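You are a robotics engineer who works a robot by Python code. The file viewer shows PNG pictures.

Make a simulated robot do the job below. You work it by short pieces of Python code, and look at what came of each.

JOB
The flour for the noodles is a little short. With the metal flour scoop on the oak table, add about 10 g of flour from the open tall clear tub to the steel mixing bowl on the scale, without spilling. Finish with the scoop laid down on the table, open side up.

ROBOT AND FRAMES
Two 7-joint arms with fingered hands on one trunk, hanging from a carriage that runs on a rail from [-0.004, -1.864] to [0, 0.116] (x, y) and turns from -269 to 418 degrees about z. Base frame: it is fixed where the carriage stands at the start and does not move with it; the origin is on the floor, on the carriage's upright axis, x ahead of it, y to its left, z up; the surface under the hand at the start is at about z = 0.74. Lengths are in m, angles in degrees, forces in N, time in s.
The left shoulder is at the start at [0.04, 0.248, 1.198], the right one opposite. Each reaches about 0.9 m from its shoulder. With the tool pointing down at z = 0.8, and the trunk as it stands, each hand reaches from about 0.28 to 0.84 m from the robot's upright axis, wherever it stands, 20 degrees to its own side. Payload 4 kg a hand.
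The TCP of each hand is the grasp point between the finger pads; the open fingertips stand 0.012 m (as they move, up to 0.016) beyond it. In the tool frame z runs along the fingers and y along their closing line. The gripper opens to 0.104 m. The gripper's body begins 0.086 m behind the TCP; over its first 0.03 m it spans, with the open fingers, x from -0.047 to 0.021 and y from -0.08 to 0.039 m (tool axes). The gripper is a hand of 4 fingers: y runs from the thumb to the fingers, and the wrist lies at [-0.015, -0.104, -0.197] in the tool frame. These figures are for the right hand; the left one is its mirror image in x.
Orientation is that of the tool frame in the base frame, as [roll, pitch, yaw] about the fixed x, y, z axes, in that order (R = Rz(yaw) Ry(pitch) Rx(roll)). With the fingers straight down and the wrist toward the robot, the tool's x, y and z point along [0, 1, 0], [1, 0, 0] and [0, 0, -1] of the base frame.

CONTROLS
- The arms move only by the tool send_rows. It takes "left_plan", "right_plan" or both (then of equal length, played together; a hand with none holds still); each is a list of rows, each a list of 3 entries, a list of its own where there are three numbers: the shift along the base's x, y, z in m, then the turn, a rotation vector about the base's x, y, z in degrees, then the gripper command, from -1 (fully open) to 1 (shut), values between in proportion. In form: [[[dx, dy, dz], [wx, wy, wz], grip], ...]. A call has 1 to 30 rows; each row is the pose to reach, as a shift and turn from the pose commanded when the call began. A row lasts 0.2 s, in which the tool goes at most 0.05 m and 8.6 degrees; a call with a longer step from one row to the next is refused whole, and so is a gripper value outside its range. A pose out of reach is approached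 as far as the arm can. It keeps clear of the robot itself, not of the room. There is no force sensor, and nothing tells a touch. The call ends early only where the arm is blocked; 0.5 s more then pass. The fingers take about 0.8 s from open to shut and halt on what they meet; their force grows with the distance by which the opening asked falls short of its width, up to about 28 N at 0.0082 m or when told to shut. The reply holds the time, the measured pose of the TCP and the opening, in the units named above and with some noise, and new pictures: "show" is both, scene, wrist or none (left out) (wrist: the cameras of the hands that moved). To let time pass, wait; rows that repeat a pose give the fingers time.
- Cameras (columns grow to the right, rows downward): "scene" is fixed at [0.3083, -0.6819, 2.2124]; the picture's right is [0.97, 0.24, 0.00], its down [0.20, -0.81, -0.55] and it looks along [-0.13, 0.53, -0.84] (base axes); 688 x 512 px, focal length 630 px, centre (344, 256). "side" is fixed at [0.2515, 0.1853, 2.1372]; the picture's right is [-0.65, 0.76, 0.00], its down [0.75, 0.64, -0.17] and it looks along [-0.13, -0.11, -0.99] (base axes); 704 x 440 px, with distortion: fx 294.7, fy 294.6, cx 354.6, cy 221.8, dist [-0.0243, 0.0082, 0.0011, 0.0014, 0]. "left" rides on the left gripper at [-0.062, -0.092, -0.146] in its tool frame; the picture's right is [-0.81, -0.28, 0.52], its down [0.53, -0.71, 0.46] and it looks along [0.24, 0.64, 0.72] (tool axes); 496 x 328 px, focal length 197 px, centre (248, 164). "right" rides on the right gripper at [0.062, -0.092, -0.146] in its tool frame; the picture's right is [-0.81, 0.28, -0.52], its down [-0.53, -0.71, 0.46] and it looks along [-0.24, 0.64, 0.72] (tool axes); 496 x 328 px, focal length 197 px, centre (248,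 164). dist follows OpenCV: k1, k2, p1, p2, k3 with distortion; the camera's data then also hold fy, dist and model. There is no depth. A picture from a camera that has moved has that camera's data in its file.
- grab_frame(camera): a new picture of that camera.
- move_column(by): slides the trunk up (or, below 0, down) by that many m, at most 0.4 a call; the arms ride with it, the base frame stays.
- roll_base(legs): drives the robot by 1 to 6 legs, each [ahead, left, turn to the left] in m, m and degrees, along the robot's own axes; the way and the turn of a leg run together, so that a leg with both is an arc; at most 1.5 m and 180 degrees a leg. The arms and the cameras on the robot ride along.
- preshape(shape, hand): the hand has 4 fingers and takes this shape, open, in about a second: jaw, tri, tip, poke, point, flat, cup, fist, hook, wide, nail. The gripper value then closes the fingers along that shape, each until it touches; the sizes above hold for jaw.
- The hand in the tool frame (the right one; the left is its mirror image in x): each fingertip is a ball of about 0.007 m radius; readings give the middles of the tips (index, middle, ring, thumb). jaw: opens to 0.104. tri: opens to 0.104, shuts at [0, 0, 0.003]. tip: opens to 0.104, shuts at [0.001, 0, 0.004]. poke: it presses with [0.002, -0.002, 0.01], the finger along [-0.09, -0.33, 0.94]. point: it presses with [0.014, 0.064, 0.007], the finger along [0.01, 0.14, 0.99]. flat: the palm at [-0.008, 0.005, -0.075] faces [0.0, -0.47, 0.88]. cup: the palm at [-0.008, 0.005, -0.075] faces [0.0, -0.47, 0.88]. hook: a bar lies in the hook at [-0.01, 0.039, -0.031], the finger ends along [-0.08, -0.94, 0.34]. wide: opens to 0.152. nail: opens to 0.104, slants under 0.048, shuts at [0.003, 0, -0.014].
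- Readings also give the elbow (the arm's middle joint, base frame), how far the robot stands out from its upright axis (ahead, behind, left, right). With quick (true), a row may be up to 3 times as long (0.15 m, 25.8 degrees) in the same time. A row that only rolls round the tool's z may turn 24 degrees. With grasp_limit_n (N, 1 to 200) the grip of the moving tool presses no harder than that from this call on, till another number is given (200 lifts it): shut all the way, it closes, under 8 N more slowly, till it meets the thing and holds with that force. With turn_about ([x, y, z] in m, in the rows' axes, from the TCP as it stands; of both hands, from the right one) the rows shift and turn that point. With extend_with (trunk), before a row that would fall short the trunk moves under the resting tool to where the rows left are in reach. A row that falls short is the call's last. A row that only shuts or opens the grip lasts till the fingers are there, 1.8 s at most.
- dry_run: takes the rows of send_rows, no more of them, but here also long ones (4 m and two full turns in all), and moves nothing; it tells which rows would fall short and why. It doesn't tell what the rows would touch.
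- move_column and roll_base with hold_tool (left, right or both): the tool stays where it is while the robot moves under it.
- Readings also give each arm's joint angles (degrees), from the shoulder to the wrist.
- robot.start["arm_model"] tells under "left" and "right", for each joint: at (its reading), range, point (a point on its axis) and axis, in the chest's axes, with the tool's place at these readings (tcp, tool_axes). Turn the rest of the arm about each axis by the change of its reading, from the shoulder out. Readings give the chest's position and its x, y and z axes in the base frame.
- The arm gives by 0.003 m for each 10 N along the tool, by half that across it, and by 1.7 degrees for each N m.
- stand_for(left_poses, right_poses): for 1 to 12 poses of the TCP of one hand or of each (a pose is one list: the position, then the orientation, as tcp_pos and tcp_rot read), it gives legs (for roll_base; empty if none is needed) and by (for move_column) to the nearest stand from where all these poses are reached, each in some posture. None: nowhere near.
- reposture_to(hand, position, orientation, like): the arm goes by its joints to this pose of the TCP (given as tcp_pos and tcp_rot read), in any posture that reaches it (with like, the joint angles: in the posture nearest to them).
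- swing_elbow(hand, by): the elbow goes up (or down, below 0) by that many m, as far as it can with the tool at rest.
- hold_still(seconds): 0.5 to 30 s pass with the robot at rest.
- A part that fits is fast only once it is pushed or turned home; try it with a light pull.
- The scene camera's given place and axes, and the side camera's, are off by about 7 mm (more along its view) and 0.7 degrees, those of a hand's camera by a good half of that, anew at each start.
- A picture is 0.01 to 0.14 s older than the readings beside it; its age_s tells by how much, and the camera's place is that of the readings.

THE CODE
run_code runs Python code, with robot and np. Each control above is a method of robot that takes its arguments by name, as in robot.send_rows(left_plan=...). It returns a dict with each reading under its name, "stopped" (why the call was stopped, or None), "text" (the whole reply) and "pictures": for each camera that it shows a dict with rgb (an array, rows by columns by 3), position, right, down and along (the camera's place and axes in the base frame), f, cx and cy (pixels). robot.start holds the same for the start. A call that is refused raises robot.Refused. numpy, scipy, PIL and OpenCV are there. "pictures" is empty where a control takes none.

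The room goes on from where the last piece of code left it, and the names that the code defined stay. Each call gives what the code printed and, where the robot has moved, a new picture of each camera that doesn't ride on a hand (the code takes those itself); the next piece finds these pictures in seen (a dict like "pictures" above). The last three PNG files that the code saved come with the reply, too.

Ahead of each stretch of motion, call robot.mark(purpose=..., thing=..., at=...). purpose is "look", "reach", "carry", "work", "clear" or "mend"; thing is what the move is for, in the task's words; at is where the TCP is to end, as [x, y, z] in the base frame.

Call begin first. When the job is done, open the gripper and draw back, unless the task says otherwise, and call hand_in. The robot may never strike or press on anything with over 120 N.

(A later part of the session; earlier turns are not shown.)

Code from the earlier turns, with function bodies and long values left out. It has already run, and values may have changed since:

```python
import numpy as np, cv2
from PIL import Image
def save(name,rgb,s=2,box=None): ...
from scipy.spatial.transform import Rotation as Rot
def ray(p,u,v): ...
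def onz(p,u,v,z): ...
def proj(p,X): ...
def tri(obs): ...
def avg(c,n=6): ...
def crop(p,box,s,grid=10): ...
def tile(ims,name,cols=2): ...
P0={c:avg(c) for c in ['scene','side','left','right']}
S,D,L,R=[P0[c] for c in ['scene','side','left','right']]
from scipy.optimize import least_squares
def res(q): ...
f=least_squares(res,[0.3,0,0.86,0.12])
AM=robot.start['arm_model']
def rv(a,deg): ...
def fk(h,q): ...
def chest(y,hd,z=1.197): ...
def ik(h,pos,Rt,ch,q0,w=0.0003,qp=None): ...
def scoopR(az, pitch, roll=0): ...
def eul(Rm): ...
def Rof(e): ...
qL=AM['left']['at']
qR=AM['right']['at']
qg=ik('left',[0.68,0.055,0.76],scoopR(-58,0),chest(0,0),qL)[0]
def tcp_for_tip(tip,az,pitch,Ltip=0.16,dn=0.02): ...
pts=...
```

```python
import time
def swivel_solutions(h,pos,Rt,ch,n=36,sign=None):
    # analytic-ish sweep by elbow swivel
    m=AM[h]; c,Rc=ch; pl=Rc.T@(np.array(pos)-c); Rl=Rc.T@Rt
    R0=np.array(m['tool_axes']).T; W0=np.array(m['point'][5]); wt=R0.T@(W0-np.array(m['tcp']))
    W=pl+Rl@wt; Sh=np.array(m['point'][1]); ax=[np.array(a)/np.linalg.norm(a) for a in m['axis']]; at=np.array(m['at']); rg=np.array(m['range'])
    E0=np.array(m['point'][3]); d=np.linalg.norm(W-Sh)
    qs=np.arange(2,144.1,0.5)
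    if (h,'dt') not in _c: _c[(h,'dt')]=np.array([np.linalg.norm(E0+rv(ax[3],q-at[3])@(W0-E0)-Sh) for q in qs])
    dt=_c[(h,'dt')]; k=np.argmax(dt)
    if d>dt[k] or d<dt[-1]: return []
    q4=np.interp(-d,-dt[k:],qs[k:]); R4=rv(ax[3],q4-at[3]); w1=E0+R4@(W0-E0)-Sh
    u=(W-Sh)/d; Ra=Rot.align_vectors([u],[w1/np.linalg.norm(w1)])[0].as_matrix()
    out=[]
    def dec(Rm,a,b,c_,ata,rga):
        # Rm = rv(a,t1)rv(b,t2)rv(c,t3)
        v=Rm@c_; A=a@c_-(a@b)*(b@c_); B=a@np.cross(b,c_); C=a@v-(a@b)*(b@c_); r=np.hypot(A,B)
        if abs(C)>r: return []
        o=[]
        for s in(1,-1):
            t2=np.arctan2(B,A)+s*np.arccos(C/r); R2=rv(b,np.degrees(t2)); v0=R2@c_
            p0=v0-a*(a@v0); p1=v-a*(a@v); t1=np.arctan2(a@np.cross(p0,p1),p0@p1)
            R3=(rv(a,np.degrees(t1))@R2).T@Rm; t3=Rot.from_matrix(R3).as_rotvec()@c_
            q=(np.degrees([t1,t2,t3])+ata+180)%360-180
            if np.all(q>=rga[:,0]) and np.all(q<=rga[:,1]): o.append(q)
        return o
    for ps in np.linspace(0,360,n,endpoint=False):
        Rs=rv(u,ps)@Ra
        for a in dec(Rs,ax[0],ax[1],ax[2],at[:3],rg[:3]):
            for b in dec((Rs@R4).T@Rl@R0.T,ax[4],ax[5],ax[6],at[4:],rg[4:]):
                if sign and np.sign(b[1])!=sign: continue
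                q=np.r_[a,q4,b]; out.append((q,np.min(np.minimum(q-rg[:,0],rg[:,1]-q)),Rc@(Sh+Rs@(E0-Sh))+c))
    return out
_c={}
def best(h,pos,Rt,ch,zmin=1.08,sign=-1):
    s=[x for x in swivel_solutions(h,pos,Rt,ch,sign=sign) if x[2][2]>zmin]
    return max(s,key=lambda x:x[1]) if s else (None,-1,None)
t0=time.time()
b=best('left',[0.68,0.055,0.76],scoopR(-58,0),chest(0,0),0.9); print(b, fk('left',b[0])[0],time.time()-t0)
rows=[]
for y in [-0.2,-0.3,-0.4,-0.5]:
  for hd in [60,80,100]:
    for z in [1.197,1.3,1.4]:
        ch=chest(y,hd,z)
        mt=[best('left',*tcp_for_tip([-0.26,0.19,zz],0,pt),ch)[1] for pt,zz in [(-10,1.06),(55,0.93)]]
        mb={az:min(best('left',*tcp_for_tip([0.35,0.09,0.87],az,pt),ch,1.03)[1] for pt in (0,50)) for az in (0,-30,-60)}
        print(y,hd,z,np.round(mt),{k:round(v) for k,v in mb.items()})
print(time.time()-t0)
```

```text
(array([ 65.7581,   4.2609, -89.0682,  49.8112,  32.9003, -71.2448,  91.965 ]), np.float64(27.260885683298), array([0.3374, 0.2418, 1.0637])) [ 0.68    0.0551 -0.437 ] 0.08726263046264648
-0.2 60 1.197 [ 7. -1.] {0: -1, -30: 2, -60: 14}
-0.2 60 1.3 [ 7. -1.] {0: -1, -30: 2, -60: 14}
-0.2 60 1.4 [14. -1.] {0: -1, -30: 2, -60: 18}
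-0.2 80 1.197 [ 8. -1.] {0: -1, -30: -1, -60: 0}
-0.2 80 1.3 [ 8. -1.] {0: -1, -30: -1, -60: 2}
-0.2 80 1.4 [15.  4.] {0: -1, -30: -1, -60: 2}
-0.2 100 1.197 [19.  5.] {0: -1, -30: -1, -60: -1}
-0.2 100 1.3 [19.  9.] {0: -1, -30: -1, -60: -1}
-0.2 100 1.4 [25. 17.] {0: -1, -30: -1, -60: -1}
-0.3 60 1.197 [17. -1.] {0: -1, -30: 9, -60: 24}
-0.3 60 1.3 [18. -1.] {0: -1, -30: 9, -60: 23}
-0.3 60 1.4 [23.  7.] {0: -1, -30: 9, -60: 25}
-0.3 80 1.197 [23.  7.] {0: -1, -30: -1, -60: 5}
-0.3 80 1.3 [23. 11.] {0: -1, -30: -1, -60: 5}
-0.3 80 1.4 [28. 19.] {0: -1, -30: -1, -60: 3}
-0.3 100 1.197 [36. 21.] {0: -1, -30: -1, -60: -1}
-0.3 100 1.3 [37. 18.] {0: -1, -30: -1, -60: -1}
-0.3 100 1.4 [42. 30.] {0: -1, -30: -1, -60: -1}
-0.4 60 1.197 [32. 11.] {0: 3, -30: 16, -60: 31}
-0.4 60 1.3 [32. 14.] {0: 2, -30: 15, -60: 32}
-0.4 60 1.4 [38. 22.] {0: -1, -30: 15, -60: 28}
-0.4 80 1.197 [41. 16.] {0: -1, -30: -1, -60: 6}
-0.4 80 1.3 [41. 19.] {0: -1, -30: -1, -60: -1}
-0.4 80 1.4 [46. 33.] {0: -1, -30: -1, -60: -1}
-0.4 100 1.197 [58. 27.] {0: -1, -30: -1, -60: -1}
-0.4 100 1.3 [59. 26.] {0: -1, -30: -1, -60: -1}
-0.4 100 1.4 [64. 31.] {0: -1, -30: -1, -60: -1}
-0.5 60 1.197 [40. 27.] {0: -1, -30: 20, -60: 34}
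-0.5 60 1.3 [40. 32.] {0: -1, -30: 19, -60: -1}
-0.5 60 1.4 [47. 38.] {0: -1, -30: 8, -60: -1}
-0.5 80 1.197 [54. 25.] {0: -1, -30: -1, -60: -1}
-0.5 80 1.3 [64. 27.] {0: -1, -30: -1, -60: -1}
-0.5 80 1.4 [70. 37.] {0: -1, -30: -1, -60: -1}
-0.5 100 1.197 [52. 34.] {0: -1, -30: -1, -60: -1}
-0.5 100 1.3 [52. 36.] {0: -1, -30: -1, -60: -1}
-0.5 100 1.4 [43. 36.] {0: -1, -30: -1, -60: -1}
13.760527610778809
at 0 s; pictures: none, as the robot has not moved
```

```python
def scoopRr(az,pitch): return rv([0,0,1],az)@rv([0,1,0],pitch)@np.diag([1,-1,-1])
print('B pickup')
for y in [0.11,0,-0.2]:
    for hd in [0,30,60,90]:
        b=best('right',[0.68,0.055,0.76],scoopRr(-58,0),chest(y,hd),0.95,None); print(y,hd,round(b[1]),None if b[0] is None else b[0].round(),b[2])
CAM={'right':dict(pos=np.array([0.062,-0.092,-0.146])),'left':dict(pos=np.array([-0.062,-0.092,-0.146]))}
for h in CAM:
    Rt=Rof(robot.start[h+'_tcp_rot']); p=P0[h]
    CAM[h]['pos']=Rt.T@(p['position']-np.array(robot.start[h+'_tcp_pos'])); CAM[h]['R']=Rt.T@np.stack([p['right'],p['down'],p['along']],1)
print(CAM)
def camof(h,pos,Rt):
    Rc=Rt@CAM[h]['R']; return dict(position=np.array(pos)+Rt@CAM[h]['pos'],right=Rc[:,0],down=Rc[:,1],along=Rc[:,2],f=196.6,cx=248,cy=164)
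disp=np.array([0.35,0.18,0.76])
print('A view')
for yaw,tilt in [(-90,0),(-60,0),(-120,0),(-90,20),(-90,-20)]:
    Rt=rv([0,0,1],yaw)@np.diag([1,-1,-1])@rv([1,0,0],-tilt)
    cp=np.array([0.44,0.32,0.90]); pos=cp-Rt@CAM['right']['pos']
    print(yaw,tilt,pos,proj(camof('right',pos,Rt),disp))
    for y,hd in [(0.1,45),(0,45),(-0.1,45),(0,70),(0,25),(-0.15,70)]:
        b=best('right',pos,Rt,chest(y,hd),1.0,None); 
        mb={az:round(min(best('left',*tcp_for_tip([0.35,0.09,0.87],az,pt),chest(y,hd),1.03)[1] for pt in (0,50))) for az in (-30,-60,-90)} if (yaw,tilt)==(-90,0) else ''
        print('   ',y,hd,round(b[1]),None if b[0] is None else b[0].round(),b[2],mb)
```

```text
B pickup
0.11 0 -1 None None
0.11 30 -1 None None
0.11 60 28 [ 80.  13. 119.  71.  60.  84. -49.] [0.4714 0.2335 1.1266]
0.11 90 42 [-11. 105. -87.  77. -13.  60. -24.] [0.5694 0.1621 1.2513]
0 0 -1 None None
0 30 -1 None None
0 60 25 [ 80.   8. 119.  60.  62.  90. -35.] [0.4512 0.1437 1.1256]
0 90 44 [ 24. 103. -93.  76. -38.  71.   1.] [0.5712 0.0205 1.2368]
-0.2 0 -1 None None
-0.2 30 -1 None None
-0.2 60 -1 None None
-0.2 90 27 [  68.   81. -114.   53.  -49.   88.   17.] [ 0.5645 -0.0922  1.1566]
{'right': {'pos': array([ 0.0623, -0.0928, -0.1472]), 'R': array([[-0.8104, -0.5335, -0.242 ],
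       [ 0.2754, -0.7116,  0.6465],
       [-0.5171,  0.4572,  0.7235]])}, 'left': {'pos': array([-0.0632, -0.0907, -0.1464]), 'R': array([[-0.8103,  0.5329,  0.2437],
       [-0.2746, -0.7127,  0.6456],
       [ 0.5177,  0.4562,  0.7238]])}}
A view
-90 0 [0.3472 0.3823 0.7528] [[-4.1318 47.0301]]
    0.1 45 46 [  71.   26. -101.   78.  -64.   66.   85.] [0.4863 0.075  1.0897] {-30: -1, -60: -1, -90: -1}
    0 45 28 [ 68.   5. -94.  46. -64.  75.  77.] [0.4141 0.0685 1.0727] {-30: -1, -60: -1, -90: 10}
    -0.1 45 -1 None None {-30: 1, -60: 11, -90: 23}
    0 70 52 [ 66.  47. -95.  83. -63.  60.  90.] [0.5274 0.0858 1.0978] {-30: -1, -60: -1, -90: -1}
    0 25 -1 None None {-30: 3, -60: 0, -90: 12}
    -0.15 70 20 [ 65.  10. -73.  22. -74.  81.  72.] [0.3739 0.0743 1.0693] {-30: -1, -60: 4, -90: 15}
-60 0 [0.3285 0.3276 0.7528] [[145.0747  73.7404]]
    0.1 45 37 [  72.   25. -104.   83.  -68.   78.   67.] [0.486  0.0795 1.0945] 
    0 45 28 [  73.    5. -107.   55.  -60.   83.   58.] [0.4231 0.0714 1.0954] 
    -0.1 45 -1 None None 
    0 70 42 [ 69.  46. -99.  88. -66.  73.  72.] [0.5245 0.0952 1.1026] 
    0 25 -1 None None 
    -0.15 70 31 [  74.   14. -107.   37.  -50.   84.   54.] [0.4006 0.0725 1.0978] 
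-120 0 [0.3908 0.4203 0.7528] [[-360.6876   73.916 ]]
    0.1 45 52 [ 62.  29. -88.  76. -75.  57. 108.] [0.4846 0.0457 1.0602] 
    0 45 31 [ 68.   8. -93.  45. -63.  60.  97.] [0.4261 0.0561 1.0728] 
    -0.1 45 -1 None None 
    0 70 60 [ 54.  51. -76.  82. 104. -51. -65.] [0.5293 0.0505 1.0669] 
    0 25 -1 None None 
    -0.15 70 22 [ 65.  15. -72.  24. -72.  64.  94.] [0.3979 0.0608 1.0674] 
-90 20 [0.3025 0.3823 0.7934] [[-95.2133 115.3107]]
    0.1 45 44 [  69.   26. -100.   74.  -43.   71.   75.] [0.4844 0.074  1.0838] 
    0 45 26 [ 67.   3. -93.  40. -45.  84.  70.] [0.4066 0.0732 1.0685] 
    -0.1 45 -1 None None 
    0 70 51 [ 65.  47. -93.  80. -41.  64.  77.] [0.5268 0.0828 1.0922] 
    0 25 -1 None None 
    -0.15 70 -1 None None 
-90 -20 [0.4032 0.3823 0.7299] [[ 44.4108 -29.7789]]
    0.1 45 45 [  71.   25. -102.   80.  -86.   64.   97.] [0.4859 0.0779 1.0921] 
    0 45 28 [ 64.   5. -86.  49. -93.  75.  86.] [0.411  0.0611 1.056 ] 
    -0.1 45 -1 None None 
    0 70 50 [ 68.  47. -97.  85. -86.  61. 104.] [0.5258 0.0908 1.1   ] 
    0 25 -1 None None 
    -0.15 70 27 [ 64.  12. -74.  29. -93.  75.  82.] [0.3848 0.0668 1.065 ]
at 0 s; pictures: none, as the robot has not moved
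```

```python
def tipR(tip,az,pitch,Ltip=0.16,dn=0.02):
    Rt=scoopRr(az,pitch); return np.array(tip)-Rt@np.array([Ltip,0,dn]),Rt
print('tub')
for az in [90,180,270]:
  res_=[]
  for y in [0.1,-0.05,-0.2,-0.35,-0.5,-0.6]:
    for hd in [90,110,130,150,170,190]:
      for z in [1.197,1.35]:
        ch=chest(y,hd,z)
        bs=[best('right',*tipR([-0.27,0.19,zz],az,pt),ch,1.08,1) for pt,zz in [(-10,1.06),(55,0.93)]]
        res_.append((min(b[1] for b in bs),y,hd,z,bs))
  res_.sort(key=lambda r:-r[0])
  for r in res_[:10]:
    if r[0]>0: print(az,round(r[0]),r[1:4],[b[0].round() for b in r[4]])
print('bowl')
cp=np.array([0.28,0.32,0.90]); Rv=rv([0,0,1],60)@np.diag([1,-1,-1]); pv=cp-Rv@CAM['left']['pos']; print(pv,proj(camof('left',pv,Rv),disp))
for y in [0.1,-0.05,-0.2,-0.35]:
    for hd in [-10,10,30,50]:
        ch=chest(y,hd)
        mb={az:round(min(best('right',*tipR([0.35,0.09,0.87],az,pt),ch,1.03,1)[1] for pt in (0,50))) for az in (90,120,150,180)}
        print(y,hd,mb,round(best('left',pv,Rv,ch,1.0,-1)[1]))
```

```text
tub
90 28 (-0.05, 170, 1.35) [array([  99.,   12., -114.,  107.,  -52.,   82.,   76.]), array([ 71.,  61., -92., 116., -43.,  80.,  13.])]
90 22 (-0.05, 170, 1.197) [array([ 129.,   10., -118.,  110.,  -25.,   86.,   66.]), array([ 79.,  64., -77., 122., -30.,  88.,  29.])]
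90 22 (-0.2, 170, 1.35) [array([ 103.,   36., -121.,  118.,  -61.,   88.,   65.]), array([  98.,   71., -123.,  105.,  -37.,   93.,   -8.])]
90 18 (-0.2, 170, 1.197) [array([ 135.,   32., -129.,  121.,  -35.,   92.,   56.]), array([-27., 127.,   9., 111., -11.,  97., -16.])]
90 17 (-0.2, 150, 1.35) [array([ 104.,    9., -121.,  101.,  -55.,   90.,   52.]), array([  95.,   36., -121.,   85.,  -30.,   98.,  -14.])]
90 16 (-0.05, 150, 1.35) [array([  88.,   -7., -105.,   91.,  -61.,   98.,   70.]), array([  91.,   28., -115.,   97.,  -28.,   82.,   -1.])]
90 16 (-0.05, 150, 1.197) [array([ 119.,   -7., -106.,   93.,  -33.,   98.,   62.]), array([ 114.,   29., -119.,  103.,  -10.,   87.,    2.])]
90 14 (0.1, 170, 1.197) [array([103.,  -9., -94.,  87., -40.,  97.,  89.]), array([ 89.,  41., -89., 121., -31.,  67.,  37.])]
90 14 (0.1, 170, 1.35) [array([ 73.,  -9., -92.,  85., -70., 101.,  91.]), array([  78.,   39., -102.,  115.,  -41.,   61.,   23.])]
90 13 (-0.05, 190, 1.35) [array([  84.,   40., -102.,  124.,  -65.,   86.,   94.]), array([-36.,  77.,  12., 131., -50.,  80.,  15.])]
180 35 (-0.6, 190, 1.197) [array([ 97.,  46.,  81., 107., 120.,  78., 126.]), array([ 135.,   29.,  110.,   90.,  -43.,   44., -134.])]
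180 34 (-0.6, 190, 1.35) [array([119.,  53.,  97., 105., 126.,  50., 101.]), array([   5.,  112.,  -63.,   84., -107.,   81., -107.])]
180 24 (-0.6, 170, 1.35) [array([101.,  20., 110., 107., 130.,  50., 115.]), array([  96.,    9.,  123.,   73.,   -7.,   45., -141.])]
180 22 (-0.6, 170, 1.197) [array([ 98.,  13.,  86., 109., 115.,  69., 134.]), array([ 120.,    9.,  125.,   80.,  -27.,   52., -143.])]
180 19 (-0.6, 150, 1.35) [array([ -14.,  106.,  -15.,   99., -123.,   43.,  -81.]), array([  90.,   -4.,  126.,   46.,   -7.,   63., -142.])]
180 18 (-0.5, 190, 1.35) [array([ 75.,  34., 112., 126., 145.,  78., 116.]), array([  98.,   14.,  118.,  104.,    0.,   27., -142.])]
180 17 (-0.5, 170, 1.35) [array([ 68.,  -3.,  99., 127., 146.,  75., 135.]), array([ -48.,  125.,    1.,   94., -100.,   93.,  -96.])]
180 16 (-0.5, 190, 1.197) [array([ 71.,  37.,  87., 128., 131.,  99., 129.]), array([ 128.,   11.,  109.,  110.,  -30.,   37., -136.])]
180 16 (-0.5, 130, 1.35) [array([  99.,   62., -118.,  104., -131.,   61.,  -78.]), array([  87.,    2., -128.,   34., -114.,   99., -126.])]
180 15 (-0.6, 150, 1.197) [array([  26.,  102.,  -27.,  101., -113.,   66., -103.]), array([ 106.,   -8.,  123.,   55.,   -8.,   65., -153.])]
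270 26 (-0.2, 110, 1.197) [array([ 110.,    9., -120.,   60.,  -29.,   52.,  144.]), array([ 126.,    6., -119.,  112., -138.,   56., -135.])]
270 24 (-0.5, 170, 1.197) [array([ 80.,  78., -54.,  27., -77.,  89., 123.]), array([134.,   3., 117., 119., 140.,  51.,  -9.])]
270 22 (-0.5, 190, 1.197) [array([   2.,  109., -100.,   30.,   45.,   87.,   94.]), array([121.,  23.,  91., 122., 139.,  73.,   2.])]
270 20 (-0.35, 130, 1.197) [array([ 101.,   31., -109.,   43.,  -42.,   67.,  136.]), array([ 120.,   42., -125.,  112., -144.,   53., -151.])]
270 19 (-0.5, 190, 1.35) [array([ 135.,  108., -114.,   21.,  -74.,   84.,  106.]), array([ -35.,   13.,   74.,  116., -145.,   49.,  118.])]
270 17 (-0.05, 110, 1.197) [array([ 129.,    8., -128.,   94.,  -22.,   30.,  155.]), array([ 106.,   -1.,  -97.,  121., -142.,   90., -141.])]
270 17 (-0.05, 130, 1.35) [array([ 110.,   38., -130.,  111.,  -90.,   21., -155.]), array([ 107.,   -1., -127.,  126., -147.,   93., -108.])]
270 16 (-0.2, 130, 1.197) [array([ 123.,   40., -131.,   88.,  -39.,   42.,  156.]), array([ 132.,   25., -129.,  128., -138.,   67., -129.])]
270 14 (-0.35, 150, 1.197) [array([-40., 121.,  22.,  74., -27.,  53., 135.]), array([ -18.,  132.,    6.,  130., -149.,   50., -132.])]
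270 12 (-0.05, 130, 1.197) [array([  88.,   48.,  -81.,  114.,  -90.,   60., -160.]), array([ 158.,   -8., -124.,  132., -114.,   60., -103.])]
bowl
[0.3901 0.3294 0.7536] [[375.1653  74.224 ]]
0.1 -10 {90: 2, 120: 13, 150: 5, 180: 12} 13
0.1 10 {90: -1, 120: 1, 150: -1, 180: -1} 25
0.1 30 {90: -1, 120: -1, 150: -1, 180: -1} 41
0.1 50 {90: -1, 120: -1, 150: -1, 180: -1} 34
-0.05 -10 {90: -1, 120: 7, 150: 11, 180: 14} 24
-0.05 10 {90: 3, 120: 13, 150: 18, 180: 11} 35
-0.05 30 {90: -1, 120: -1, 150: 4, 180: 1} 51
-0.05 50 {90: -1, 120: -1, 150: -1, 180: -1} 40
-0.2 -10 {90: -1, 120: -1, 150: -1, 180: -1} 23
-0.2 10 {90: -1, 120: 0, 150: 13, 180: 19} 55
-0.2 30 {90: 3, 120: 11, 150: 22, 180: 9} 64
-0.2 50 {90: 0, 120: 1, 150: 16, 180: 9} 29
-0.35 -10 {90: -1, 120: -1, 150: -1, 180: -1} 37
-0.35 10 {90: -1, 120: -1, 150: -1, 180: -1} 51
-0.35 30 {90: -1, 120: -1, 150: 10, 180: 16} -1
-0.35 50 {90: 1, 120: 11, 150: 24, 180: 0} -1
at 0 s; pictures: none, as the robot has not moved
```

```python
Rg=scoopRr(-58,0); print(eul(Rg))
print(robot.stand_for(right_poses=[[0.68,0.055,0.76,*eul(Rg)],[0.68,0.055,0.88,*eul(Rg)]])['text'])
q=np.array(qR); p0=np.array(robot.start['right_tcp_pos']); R0=Rof(robot.start['right_tcp_rot'])
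for s in np.linspace(0,1,10):
    q,e,m,pts=ik('right',p0,R0,chest(-0.1*s,85*s),q); print(round(85*s),q.round(),round(e,3),round(m),pts[3].round(2))
for s in np.linspace(0,1,10):
    q,e,m,pts=ik('right',p0+(np.array([0.68,0.055,0.86])-p0)*s,scoopRr(90-148*s,0),chest(-0.1,85),q); print(round(90-148*s),q.round(),round(e,3),round(m),pts[3].round(2))
```

```text
[180.   0. -58.]
legs: [[0.0, 0.0, 90.0]]
by: 0.0
0 [ 103.   25.  -77.   82. -112.   89. -126.] 0.0 26 [ 0.34 -0.36  1.27]
9 [ 103.   38.  -76.   92. -112.   94. -121.] 0.0 21 [ 0.37 -0.38  1.27]
19 [ 103.   50.  -76.  100. -112.   98. -117.] 0.0 17 [ 0.4  -0.39  1.26]
28 [ 104.   63.  -75.  108. -111.  102. -114.] 0.0 13 [ 0.43 -0.39  1.25]
38 [ 105.   75.  -73.  114. -110.  106. -113.] 0.0 9 [ 0.45 -0.39  1.23]
47 [ 106.   88.  -72.  120. -110.  110. -113.] 0.0 5 [ 0.47 -0.39  1.22]
57 [ 109.  101.  -70.  125. -109.  114. -114.] 0.0 1 [ 0.48 -0.38  1.2 ]
66 [ 104.  115.  -61.  128. -108.  115. -116.] 0.0 0 [ 0.48 -0.37  1.19]
76 [ 102.  129.  -56.  130. -106.  115. -120.] 0.0 0 [ 0.46 -0.36  1.17]
85 [ 103.  142.  -53.  130. -106.  115. -125.] 0.0 0 [ 0.45 -0.34  1.16]
90 [ 103.  143.  -53.  130. -106.  115. -125.] 0.0 0 [ 0.45 -0.34  1.16]
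74 [  96.  143.  -60.  133. -110.  115. -103.] 0.0 0 [ 0.45 -0.34  1.19]
57 [  86.  140.  -65.  132. -110.  115.  -80.] 0.0 0 [ 0.46 -0.33  1.23]
41 [  76.  135.  -68.  128. -106.  115.  -58.] 0.0 0 [ 0.48 -0.3   1.26]
24 [  69.  129.  -71.  122. -100.  115.  -38.] 0.0 0 [ 0.51 -0.27  1.27]
8 [ 66. 122. -74. 114. -93. 115. -21.] 0.0 0 [ 0.53 -0.24  1.26]
-9 [ 65. 115. -79. 105. -87. 113.  -7.] 0.0 2 [ 0.55 -0.21  1.25]
-25 [ 65. 110. -83.  96. -79. 109.   6.] 0.0 6 [ 0.56 -0.18  1.24]
-42 [ 64. 105. -87.  86. -71. 104.  16.] 0.0 11 [ 0.57 -0.16  1.22]
-58 [ 63. 100. -92.  77. -62.  97.  24.] 0.0 18 [ 0.57 -0.13  1.21]
at 0 s; pictures: scene, side
```

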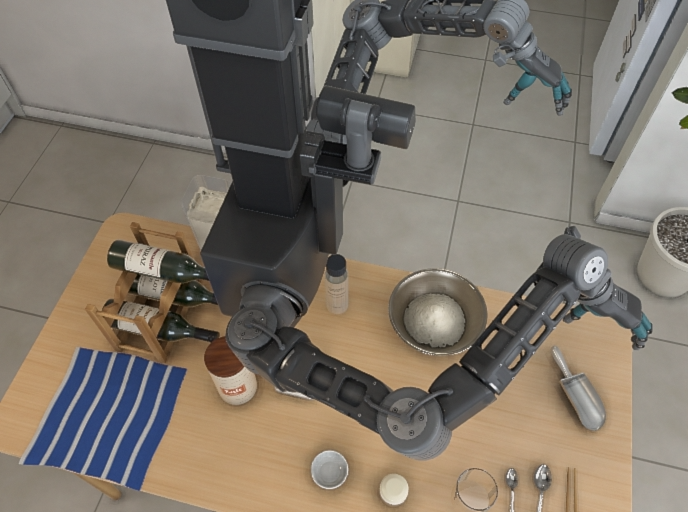

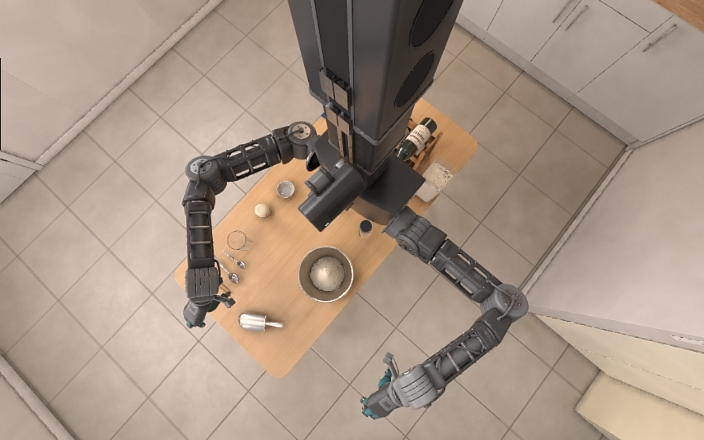

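```python
def sim(h,q,segs,n=6,pr=True):
    for (pa,Ra,ca),(pb,Rb,cb) in zip(segs[:-1],segs[1:]):
        w=Rot.from_matrix(Rb@Ra.T).as_rotvec()
        for s in np.linspace(0,1,n+1)[1:]:
            c=np.array(ca)+(np.array(cb)-np.array(ca))*s
            q,e,m,pts=ik(h,np.array(pa)+(np.array(pb)-np.array(pa))*s,Rot.from_rotvec(w*s).as_matrix()@Ra,chest(*c),q)
            if pr: print(c.round(2),q.round(),round(e,3),round(m),pts[3].round(2),pts[5].round(2))
        if pr: print('-')
    return q
pm=[0.60,0.0,1.03]
sim('right',np.array(qR),[(p0,R0,(0,0)),(pm,scoopRr(40,0),(0,0)),(pm,scoopRr(40,0),(-0.1,85)),([0.68,0.055,0.86],scoopRr(-58,0),(-0.1,85)),([0.68,0.055,0.76],scoopRr(-58,0),(-0.1,85))])
```

```text
[0. 0.] [ 102.   23.  -79.   84. -115.   92. -115.] 0.0 23 [ 0.34 -0.35  1.27] [ 0.52 -0.06  1.37]
[0. 0.] [ 100.   21.  -81.   84. -118.   96. -104.] 0.0 19 [ 0.35 -0.33  1.26] [ 0.52 -0.04  1.34]
[0. 0.] [  99.   17.  -83.   84. -120.   99.  -94.] 0.0 16 [ 0.35 -0.32  1.25] [ 0.52 -0.01  1.31]
[0. 0.] [  97.   13.  -85.   81. -122.  103.  -85.] 0.0 12 [ 0.36 -0.29  1.24] [0.52 0.02 1.28]
[0. 0.] [  94.    9.  -87.   78. -122.  106.  -76.] 0.0 9 [ 0.36 -0.27  1.22] [0.52 0.05 1.26]
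[0. 0.] [  92.    5.  -88.   74. -123.  109.  -68.] 0.0 6 [ 0.37 -0.25  1.21] [0.52 0.07 1.23]
-
[-0.02 14.17] [  92.   23.  -88.   88. -120.  115.  -59.] 0.0 0 [ 0.42 -0.27  1.21] [0.52 0.07 1.23]
[-0.03 28.33] [  98.   42.  -96.  101. -111.  115.  -49.] 0.0 0 [ 0.47 -0.28  1.23] [0.52 0.07 1.23]
[-0.05 42.5 ] [ 109.   60. -107.  113. -105.  115.  -41.] 0.0 0 [ 0.51 -0.28  1.25] [0.52 0.07 1.23]
[-0.07 56.67] [ 145.   77. -144.  123. -103.  115.  -37.] 0.001 0 [ 0.53 -0.28  1.26] [0.52 0.07 1.23]
[-0.08 70.83] [ 142.   87. -147.  115. -107.  115.  -37.] 1.052 0 [ 0.57 -0.2   1.21] [0.55 0.16 1.18]
[-0.1 85. ] [  77.  130.  -77.  136. -106.  115.  -43.] 0.001 0 [ 0.5  -0.28  1.25] [0.52 0.07 1.23]
-
[-0.1 85. ] [  72.  123.  -79.  127. -100.  115.  -26.] 0.0 0 [ 0.53 -0.25  1.25] [0.56 0.1  1.2 ]
[-0.1 85. ] [ 71. 117. -82. 118. -94. 115. -13.] 0.0 0 [ 0.54 -0.22  1.24] [0.6  0.12 1.17]
[-0.1 85. ] [ 71. 112. -86. 108. -88. 112.  -1.] 0.0 3 [ 0.55 -0.2   1.23] [0.64 0.13 1.14]
[-0.1 85. ] [ 71. 108. -89.  97. -80. 109.   9.] 0.0 6 [ 0.56 -0.18  1.22] [0.68 0.14 1.11]
[-0.1 85. ] [ 71. 104. -93.  87. -73. 104.  18.] 0.0 11 [ 0.57 -0.16  1.21] [0.72 0.13 1.09]
[-0.1 85. ] [ 70. 100. -97.  77. -64.  98.  25.] 0.0 17 [ 0.57 -0.14  1.2 ] [0.76 0.12 1.06]
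-
[-0.1 85. ] [ 69.  99. -99.  76. -63.  96.  24.] 0.0 19 [ 0.57 -0.13  1.2 ] [0.76 0.12 1.04]
[-0.1 85. ] [  68.   97. -101.   74.  -62.   94.   23.] 0.0 21 [ 0.57 -0.12  1.2 ] [0.76 0.12 1.02]
[-0.1 85. ] [  67.   96. -102.   73.  -61.   91.   21.] 0.0 24 [ 0.58 -0.11  1.19] [0.76 0.12 1.01]
[-0.1 85. ] [  66.   94. -104.   71.  -59.   89.   20.] 0.0 26 [ 0.58 -0.11  1.19] [0.76 0.12 0.99]
[-0.1 85. ] [  64.   92. -106.   69.  -58.   87.   19.] 0.0 28 [ 0.58 -0.1   1.18] [0.76 0.12 0.97]
[-0.1 85. ] [  63.   89. -107.   66.  -56.   85.   17.] 0.0 30 [ 0.58 -0.09  1.17] [0.76 0.12 0.96]
-
at 0 s; pictures: none, as the robot has not moved
```

```python
out=[]
for pm in [(0.62,-0.06,1.0),(0.68,-0.06,1.0),(0.72,-0.04,1.04),(0.66,-0.02,1.0)]:
    for yaw in (60,40,20):
        for tilt in (0,20,35):
            Rm=rv([0,1,0],-tilt)@scoopRr(yaw,0)
            ms=[best('right',pm,Rm,chest(*c),1.05,1) for c in [(0,0),(-0.03,40),(-0.06,80)]]
            out.append((min(m[1] for m in ms),pm,yaw,tilt,[round(m[1]) for m in ms]))
out.sort(key=lambda r:-r[0])
for o in out[:14]: print(o)
```

```text
(np.float64(17.06602318530844), (0.72, -0.04, 1.04), 60, 0, [27, 24, 17])
(np.float64(17.035813559376393), (0.68, -0.06, 1.0), 40, 0, [27, 23, 17])
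(np.float64(16.08312223827653), (0.72, -0.04, 1.04), 20, 20, [20, 16, 20])
(np.float64(16.038669084237824), (0.72, -0.04, 1.04), 40, 0, [16, 18, 26])
(np.float64(15.335215844193982), (0.66, -0.02, 1.0), 40, 0, [23, 18, 15])
(np.float64(14.957062876822022), (0.68, -0.06, 1.0), 20, 0, [17, 15, 24])
(np.float64(13.634216027719162), (0.72, -0.04, 1.04), 40, 20, [27, 20, 14])
(np.float64(12.845842365310261), (0.72, -0.04, 1.04), 20, 35, [24, 16, 13])
(np.float64(12.245483916224401), (0.68, -0.06, 1.0), 60, 0, [34, 26, 12])
(np.float64(12.20478923330893), (0.62, -0.06, 1.0), 20, 0, [20, 17, 12])
(np.float64(11.614211635284278), (0.68, -0.06, 1.0), 20, 20, [25, 19, 12])
(np.float64(11.57465756314484), (0.66, -0.02, 1.0), 20, 0, [14, 12, 22])
(np.float64(10.780874186308381), (0.66, -0.02, 1.0), 20, 20, [20, 14, 11])
(np.float64(9.94845795281654), (0.66, -0.02, 1.0), 60, 0, [31, 21, 10])
at 0 s; pictures: none, as the robot has not moved
```

```python
from scipy.spatial.transform import Slerp
from scipy.interpolate import PchipInterpolator
ST=dict(robot.start)
CMD={h:[np.array(ST[h+'_tcp_pos']),Rof(ST[h+'_tcp_rot']),-1.0] for h in('left','right')}
LOG=[]
def upd(r):
    for k,v in r.items():
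        if k not in('pictures','text'): ST[k]=v
def meas(h): return np.array(ST[h+'_tcp_pos']),Rof(ST[h+'_tcp_rot'])
def resync(*hs):
    for h in hs: CMD[h][0],CMD[h][1]=meas(h)
def status():
    print('t',ST['time'],'stopped',ST['stopped'],'base',ST['robot x, y, heading'],'chest',ST['chest position'])
    for h in('left','right'):
        p,Rm=meas(h)
        print(h,p,ST[h+'_tcp_rot'],'w',ST[h+'_gripper_width'],'q',ST[h+'_joint angles'],'elb',ST[h+'_elbow'],'err',(p-CMD[h][0]).round(4),np.degrees(Rot.from_matrix(Rm@CMD[h][1].T).as_rotvec()).round(1))
def path(h,wps,n=None,v=0.04,w=7.0,ease=True):
    # wps: list of (pos,R,grip); smooth path from the commanded pose; returns absolute poses
    W=[tuple(CMD[h])]+[(np.array(p,float),Rm,g) for p,Rm,g in wps]
    d=[max(np.linalg.norm(b[0]-a[0])/v,np.degrees(Rot.from_matrix(b[1]@a[1].T).magnitude())/w,0.3) for a,b in zip(W[:-1],W[1:])]
    T=np.r_[0,np.cumsum(d)]
    if n is None: n=int(np.ceil(T[-1]*(1.25 if ease else 1)))
    s=np.linspace(0,1,n+1)[1:]
    if ease:
        a=0.2; s=np.where(s<a,s*s/(2*a),np.where(s>1-a,1-a-(1-s)**2/(2*a),s-a/2))/(1-a)
    t=np.clip(s*T[-1],0,T[-1])
    Pp=PchipInterpolator(T,np.array([x[0] for x in W]))(t) if len(W)>2 else W[0][0]+np.outer(s,W[1][0]-W[0][0])
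    Rs=Slerp(T,Rot.from_matrix([x[1] for x in W]))(t).as_matrix()
    G=np.interp(t,T,[x[2] for x in W])
    return [(Pp[i],Rs[i],float(G[i])) for i in range(n)]
def torows(h,poses):
    p0,R0,_=CMD[h]; rows=[]
    for p,Rm,g in poses:
        rows.append([list(map(float,p-p0)),list(map(float,np.degrees(Rot.from_matrix(Rm@R0.T).as_rotvec()))),float(g)])
    return rows
def dry(**pl):
    r=robot.dry_run(**{h+'_plan':torows(h,p) for h,p in pl.items()}); print(r['text']); return r
def go(show='none',kw={},quiet=False,**pl):
    n=max(len(p) for p in pl.values())
    pl={h:list(p)+[p[-1]]*(n-len(p)) for h,p in pl.items()}
    for i in range(0,n,30):
        a={h+'_plan':torows(h,p[i:i+30]) for h,p in pl.items()}
        if show!='none': a['show']=show
        r=robot.send_rows(**a,**kw); upd(r)
        for h,p in pl.items(): CMD[h]=list(p[i:i+30][-1])
        if r['stopped']:
            print('STOPPED',r['text']); break
    if not quiet: status()
    return r
def snap(c,n=4):
    p=avg(c,n); p['cam']=c; p['state']={k:ST[k] for k in ST if k.startswith(('left_','right_','robot','chest'))}; LOG.append(p); p['id']=len(LOG)-1; return p
for c in P0: P0[c]['cam']=c; P0[c]['state']={k:ST[k] for k in ST if k.startswith(('left_','right_','robot','chest'))}; LOG.append(P0[c]); P0[c]['id']=len(LOG)-1
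pm=[0.69,-0.05,1.0]
pl=path('right',[(pm,scoopRr(40,0),-1)])
dry(right=pl)
robot.mark(purpose='reach',thing='metal flour scoop',at=[0.68,0.055,0.76])
r=go(right=pl)
A1=snap('right'); save('r1.png',A1['rgb'],2)
```

```text
every row is in reach
right fingertips at the last pose, as now bent (base frame): [[0.731, -0.091, 0.998], [0.719, -0.103, 0.997], [0.706, -0.114, 1.001], [0.651, -0.005, 0.999]]
t 2.2 stopped None base [-0.0008, -0.0023, -0.1] chest [-0.0003, 0.0004, 1.1972]
left [0.4634 0.4453 1.219 ] [-179.9, 0.0, 90.0] w 0.1035 q [13.3, 101.9, 14.3, 109.6, 97.1, -77.3, 22.6] elb [0.0511, 0.5649, 1.2781] err [0. 0. 0.] [0. 0. 0.]
right [ 0.6907 -0.0502  1.0012] [180.0, 0.0, 40.0] w 0.1036 q [90.4, 2.8, -90.6, 53.8, -125.9, 96.4, -81.0] elb [0.3663, -0.2311, 1.2013] err [ 0.0007 -0.0002  0.0012] [-0. -0.  0.]
at 2 s; pictures: scene, side, r1.png
```

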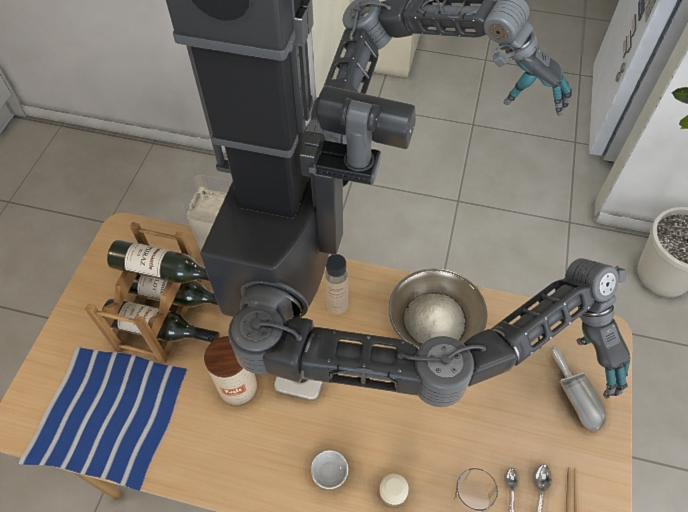

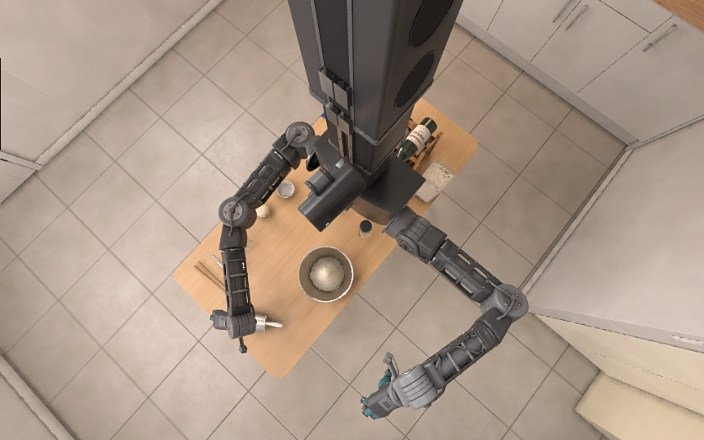

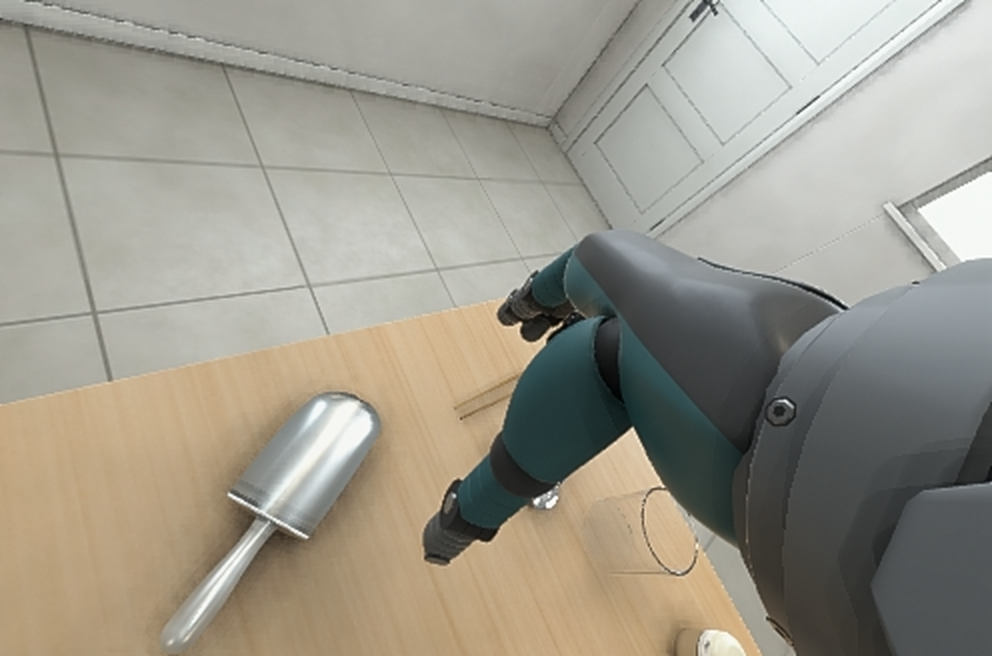

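```python
Rm=scoopRr(40,0)
sim('right',np.array(ST['right_joint angles']),[(pm,Rm,(0,0)),(pm,Rm,(0,90)),(pm,Rm,(-0.18,90)),([0.68,0.055,0.86],scoopRr(-58,0),(-0.18,90)),([0.68,0.055,0.76],scoopRr(-58,0),(-0.18,90))],n=4)
for y in (-0.15,-0.2,-0.25):
    for hd in (80,90):
        c,Rc=chest(y,hd); pL=c+Rc@(np.array(ST['left_tcp_pos'])-np.array([0,0,1.197]))
        print(y,hd,proj(camof('left',pL,Rc@Rof(ST['left_tcp_rot'])),[[-0.32,0.24,0.99],[-0.22,0.14,0.99],[-0.32,0.14,0.99],[-0.22,0.24,0.99]]).round().tolist())
```

```text
[ 0.  22.5] [  90.   42.  -90.   87. -124.  106.  -68.] 0.0 9 [ 0.45 -0.29  1.2 ] [0.61 0.02 1.2 ]
[ 0. 45.] [  90.   80.  -90.  110. -122.  110.  -61.] 0.0 5 [ 0.49 -0.31  1.2 ] [0.61 0.02 1.2 ]
[ 0.  67.5] [  89.  121.  -90.  123. -123.  107.  -65.] 0.0 8 [ 0.46 -0.3   1.2 ] [0.61 0.02 1.2 ]
[ 0. 90.] [  59.  147.  -90.  118. -109.   88.  -61.] 0.446 0 [ 0.45 -0.18  1.33] [0.65 0.07 1.18]
-
[-0.04 90.  ] [  87.  147.  -90.  122. -122.  107.  -68.] 0.197 0 [ 0.45 -0.26  1.21] [0.63 0.05 1.19]
[-0.09 90.  ] [  89.  145.  -90.  125. -122.  106.  -65.] 0.0 2 [ 0.46 -0.3   1.2 ] [0.61 0.02 1.2 ]
[-0.14 90.  ] [  89.  137.  -90.  122. -121.  110.  -60.] 0.0 5 [ 0.49 -0.31  1.2 ] [0.61 0.02 1.2 ]
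[-0.18 90.  ] [  90.  129.  -90.  119. -120.  113.  -56.] 0.0 2 [ 0.52 -0.32  1.2 ] [0.61 0.02 1.2 ]
-
[-0.18 90.  ] [  83.  118.  -91.  107. -106.  115.  -29.] 0.0 0 [ 0.55 -0.26  1.21] [0.65 0.07 1.16]
[-0.18 90.  ] [ 84. 109. -97.  93. -93. 115.  -7.] 0.0 0 [ 0.57 -0.22  1.2 ] [0.69 0.11 1.13]
[-0.18 90.  ] [  84.  102. -102.   80.  -78.  109.   11.] 0.0 6 [ 0.57 -0.18  1.19] [0.73 0.12 1.09]
[-0.18 90.  ] [  82.   96. -107.   69.  -63.  100.   27.] 0.0 15 [ 0.57 -0.15  1.19] [0.76 0.12 1.06]
-
[-0.18 90.  ] [  80.   94. -110.   67.  -60.   97.   24.] 0.0 18 [ 0.57 -0.13  1.19] [0.76 0.12 1.03]
[-0.18 90.  ] [  78.   91. -113.   64.  -57.   93.   22.] 0.0 22 [ 0.57 -0.12  1.18] [0.76 0.12 1.01]
[-0.18 90.  ] [  75.   88. -115.   61.  -54.   90.   19.] 0.0 25 [ 0.57 -0.11  1.17] [0.76 0.12 0.98]
[-0.18 90.  ] [  71.   84. -117.   57.  -50.   87.   16.] 0.0 28 [ 0.57 -0.09  1.16] [0.76 0.12 0.96]
-
-0.15 80 [[414.0, 328.0], [636.0, 404.0], [524.0, 459.0], [487.0, 282.0]]
-0.15 90 [[424.0, 256.0], [630.0, 322.0], [506.0, 354.0], [507.0, 222.0]]
-0.2 80 [[379.0, 286.0], [549.0, 332.0], [460.0, 383.0], [441.0, 244.0]]
-0.2 90 [[396.0, 223.0], [559.0, 264.0], [459.0, 298.0], [467.0, 190.0]]
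-0.25 80 [[352.0, 254.0], [487.0, 282.0], [414.0, 328.0], [406.0, 215.0]]
-0.25 90 [[374.0, 196.0], [507.0, 222.0], [424.0, 256.0], [435.0, 165.0]]
at 2 s; pictures: none, as the robot has not moved
```

```python
hd=80
r=robot.roll_base(legs=[[0,0,hd],[-0.18*np.sin(np.radians(hd)),-0.18*np.cos(np.radians(hd)),0]],hold_tool='right'); upd(r); print(r['text'][:300])
resync('left'); status()
B1={c:snap(c) for c in ['scene','side','left','right']}
save('hands.png',np.vstack([B1['left']['rgb'],B1['right']['rgb']]),2)
```

```text
time: 17.7
left_tcp_pos: [-0.3647, 0.3546, 1.2187]
left_tcp_rot: [180.0, 0.0, 170.6]
left_gripper_width: 0.1035
left_shape: jaw
left_fingertips: [[-0.0063, 0.0578, 0.0028], [0.0107, 0.0595, 0.0036], [0.0284, 0.0603, -0.0003], [-0.0005, -0.0589, 0.0015]]
left_joint angles: [13.7, 101.3, 13.9, 109.9, 
t 17.7 stopped None base [-0.0008, -0.1756, 80.6] chest [-0.0009, -0.1752, 1.2007]
left [-0.3647  0.3546  1.2187] [180.0, 0.0, 170.6] w 0.1035 q [13.7, 101.3, 13.9, 109.9, 96.6, -77.4, 22.8] elb [-0.5486, -0.0307, 1.2801] err [0. 0. 0.] [0. 0. 0.]
right [ 0.6896 -0.0447  1.0028] [180.0, -0.1, 40.0] w 0.1036 q [88.5, 112.6, -89.2, 115.7, -118.2, 113.8, -52.0] elb [0.545, -0.3211, 1.2068] err [-0.0004  0.0053  0.0028] [ 0.1 -0.1  0. ]
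at 18 s; pictures: scene, side, hands.png
```

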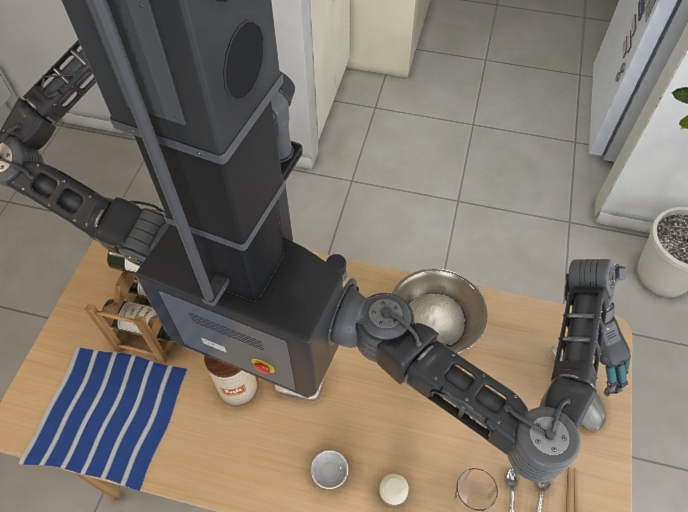

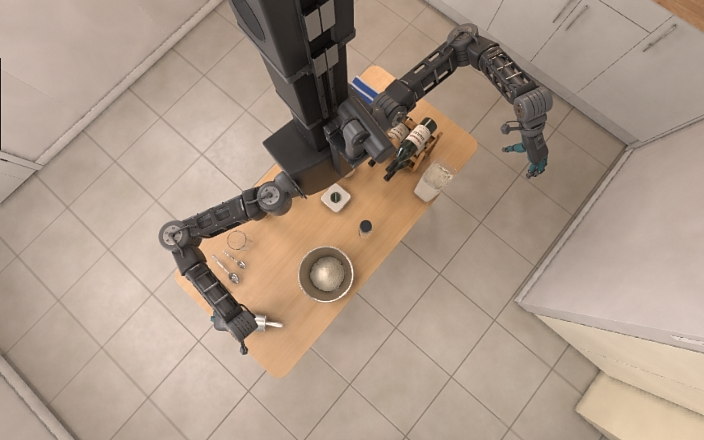

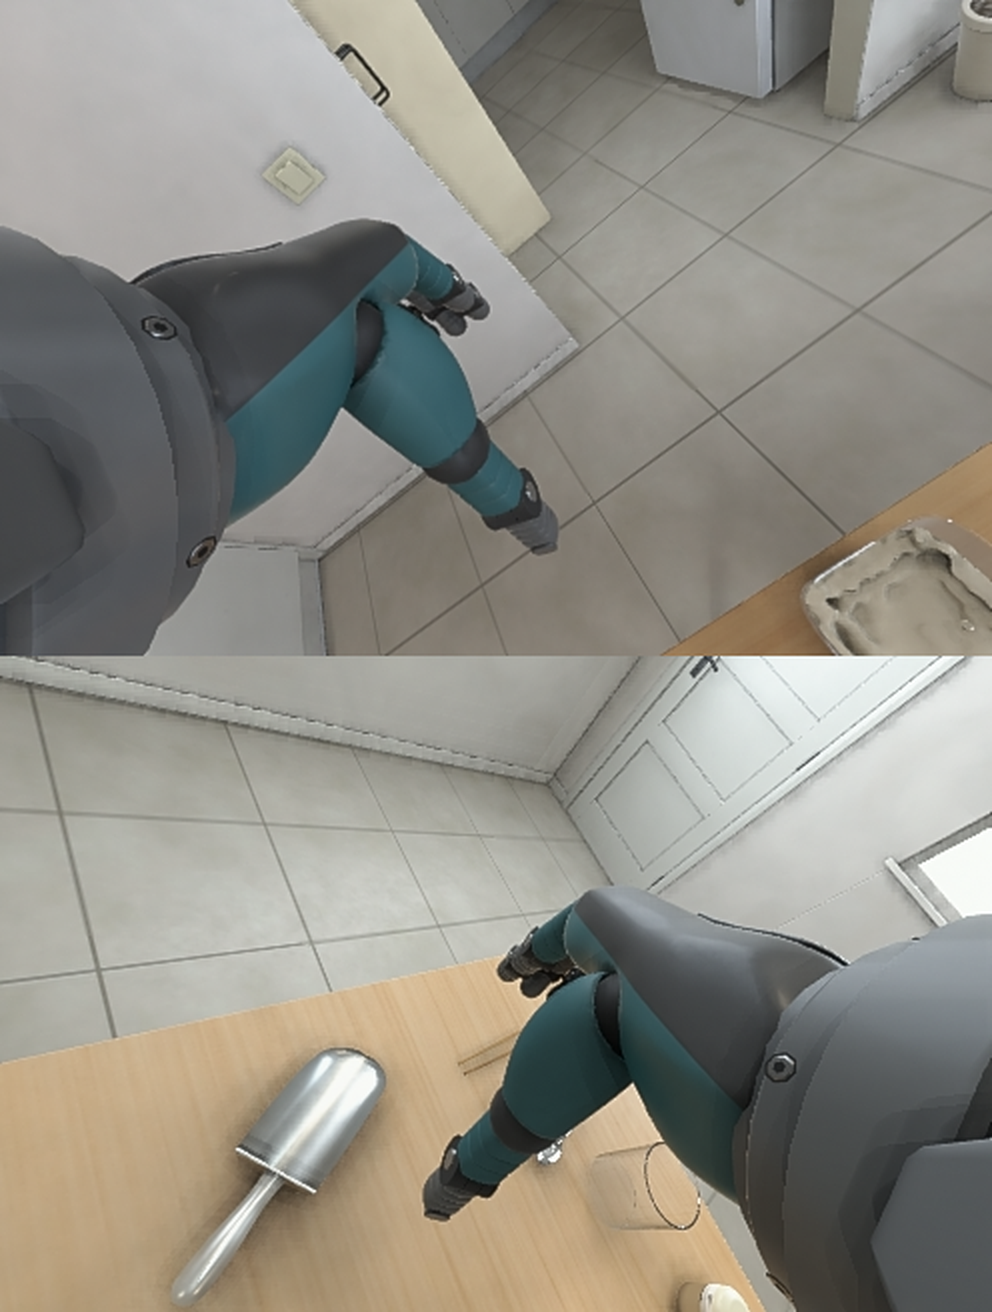

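```python
resync('right')
tile([crop(B1['right'],(70,185,210,328),5),crop(A1,(70,185,210,328),5),crop(B1['left'],(390,245,496,328),6.6),crop(B1['side'],(405,148,465,208),11.6)],'a.png')
```

```text
at 18 s; pictures: a.png
```

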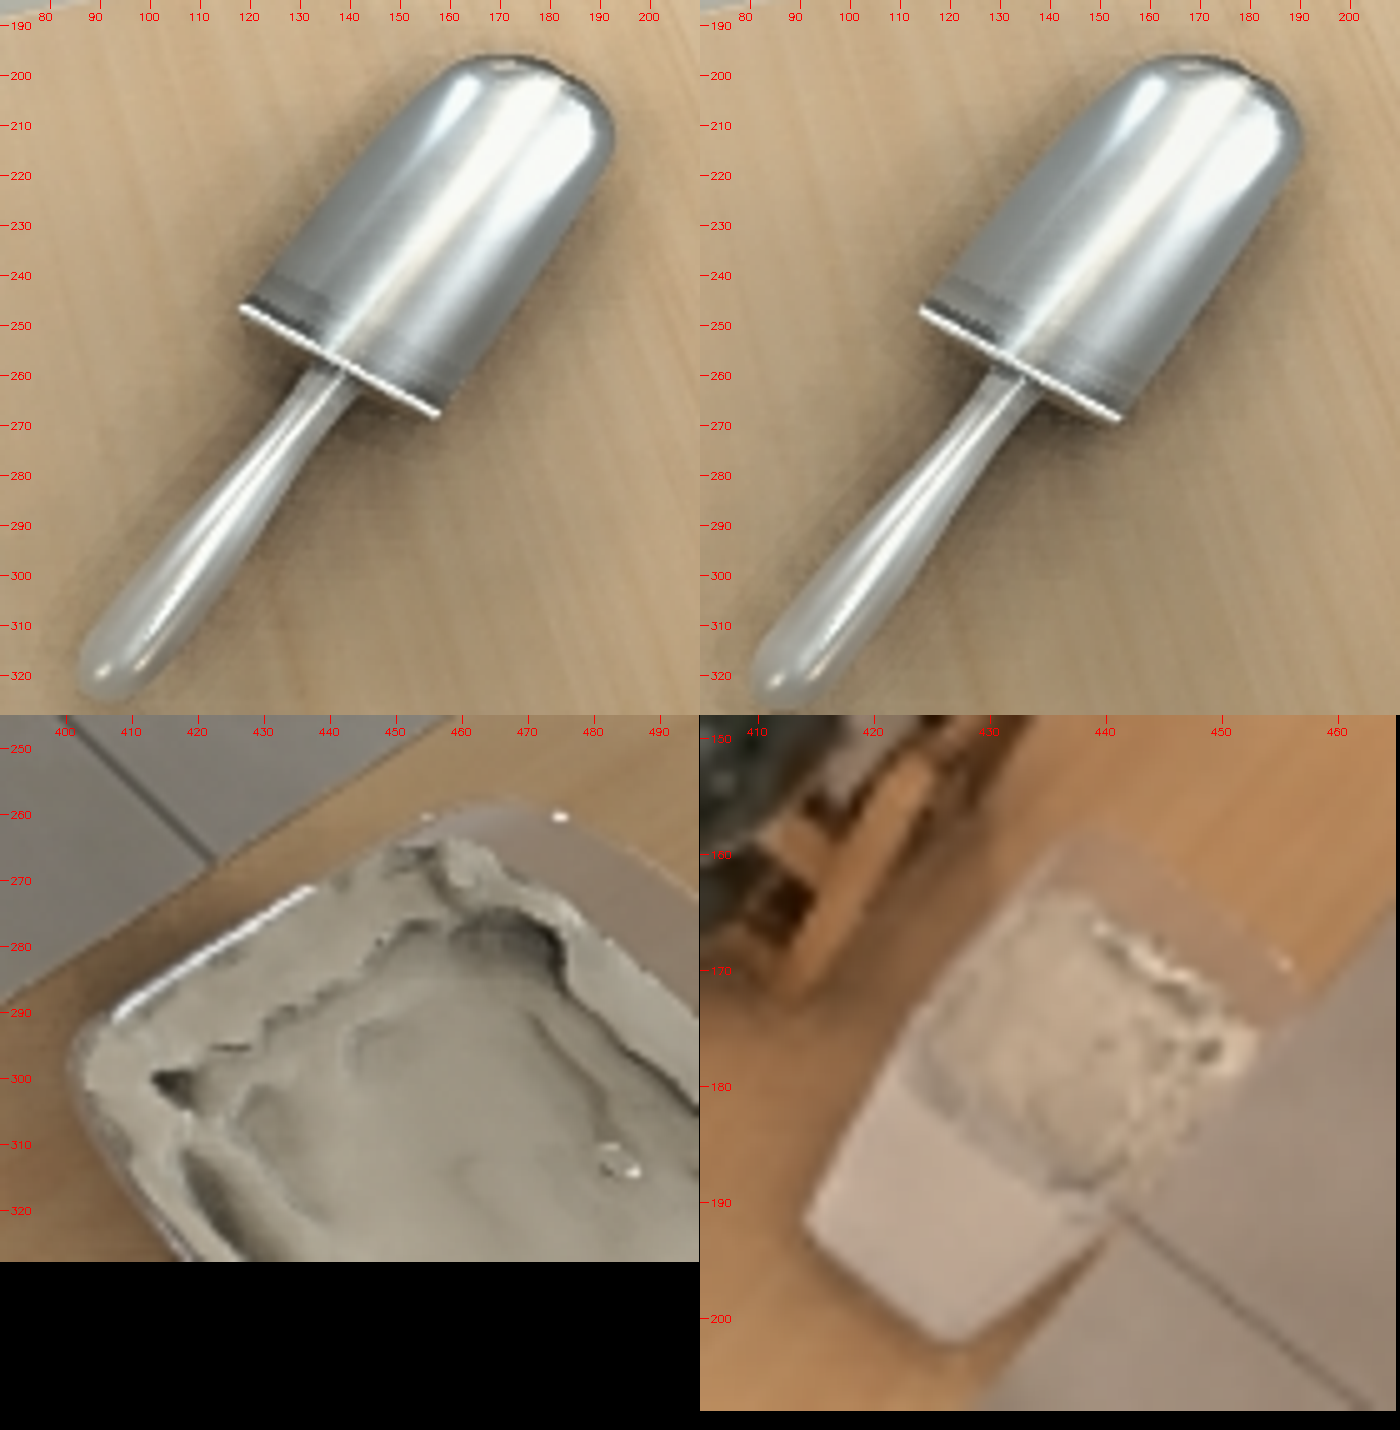

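```python
pl=path('right',[([0.68,0.056,0.84],scoopRr(-58,0),-0.15)])
dry(right=pl)
r=go(right=pl)
A2=snap('right'); save('r1.png',A2['rgb'],3)
```

```text
every row is in reach
right fingertips at the last pose, as now bent (base frame): [[0.634, 0.02, 0.836], [0.625, 0.033, 0.835], [0.616, 0.048, 0.839], [0.731, 0.086, 0.837]]
t 21.7 stopped None base [-0.0009, -0.1757, 80.6] chest [-0.0013, -0.1753, 1.2009]
left [-0.3651  0.3545  1.2188] [180.0, 0.0, 170.6] w 0.1035 q [13.7, 101.3, 13.8, 109.9, 96.6, -77.3, 22.8] elb [-0.5528, -0.0314, 1.278] err [-0.0004 -0.0001  0.0001] [0. 0. 0.]
right [0.68   0.0549 0.8386] [179.9, -0.2, -58.0] w 0.0614 q [70.7, 79.4, -95.6, 60.8, -63.9, 100.2, 26.5] elb [0.5736, -0.1431, 1.17] err [ 0.     -0.0011 -0.0014] [-0.2 -0.  -0. ]
at 22 s; pictures: scene, side, r1.png
```

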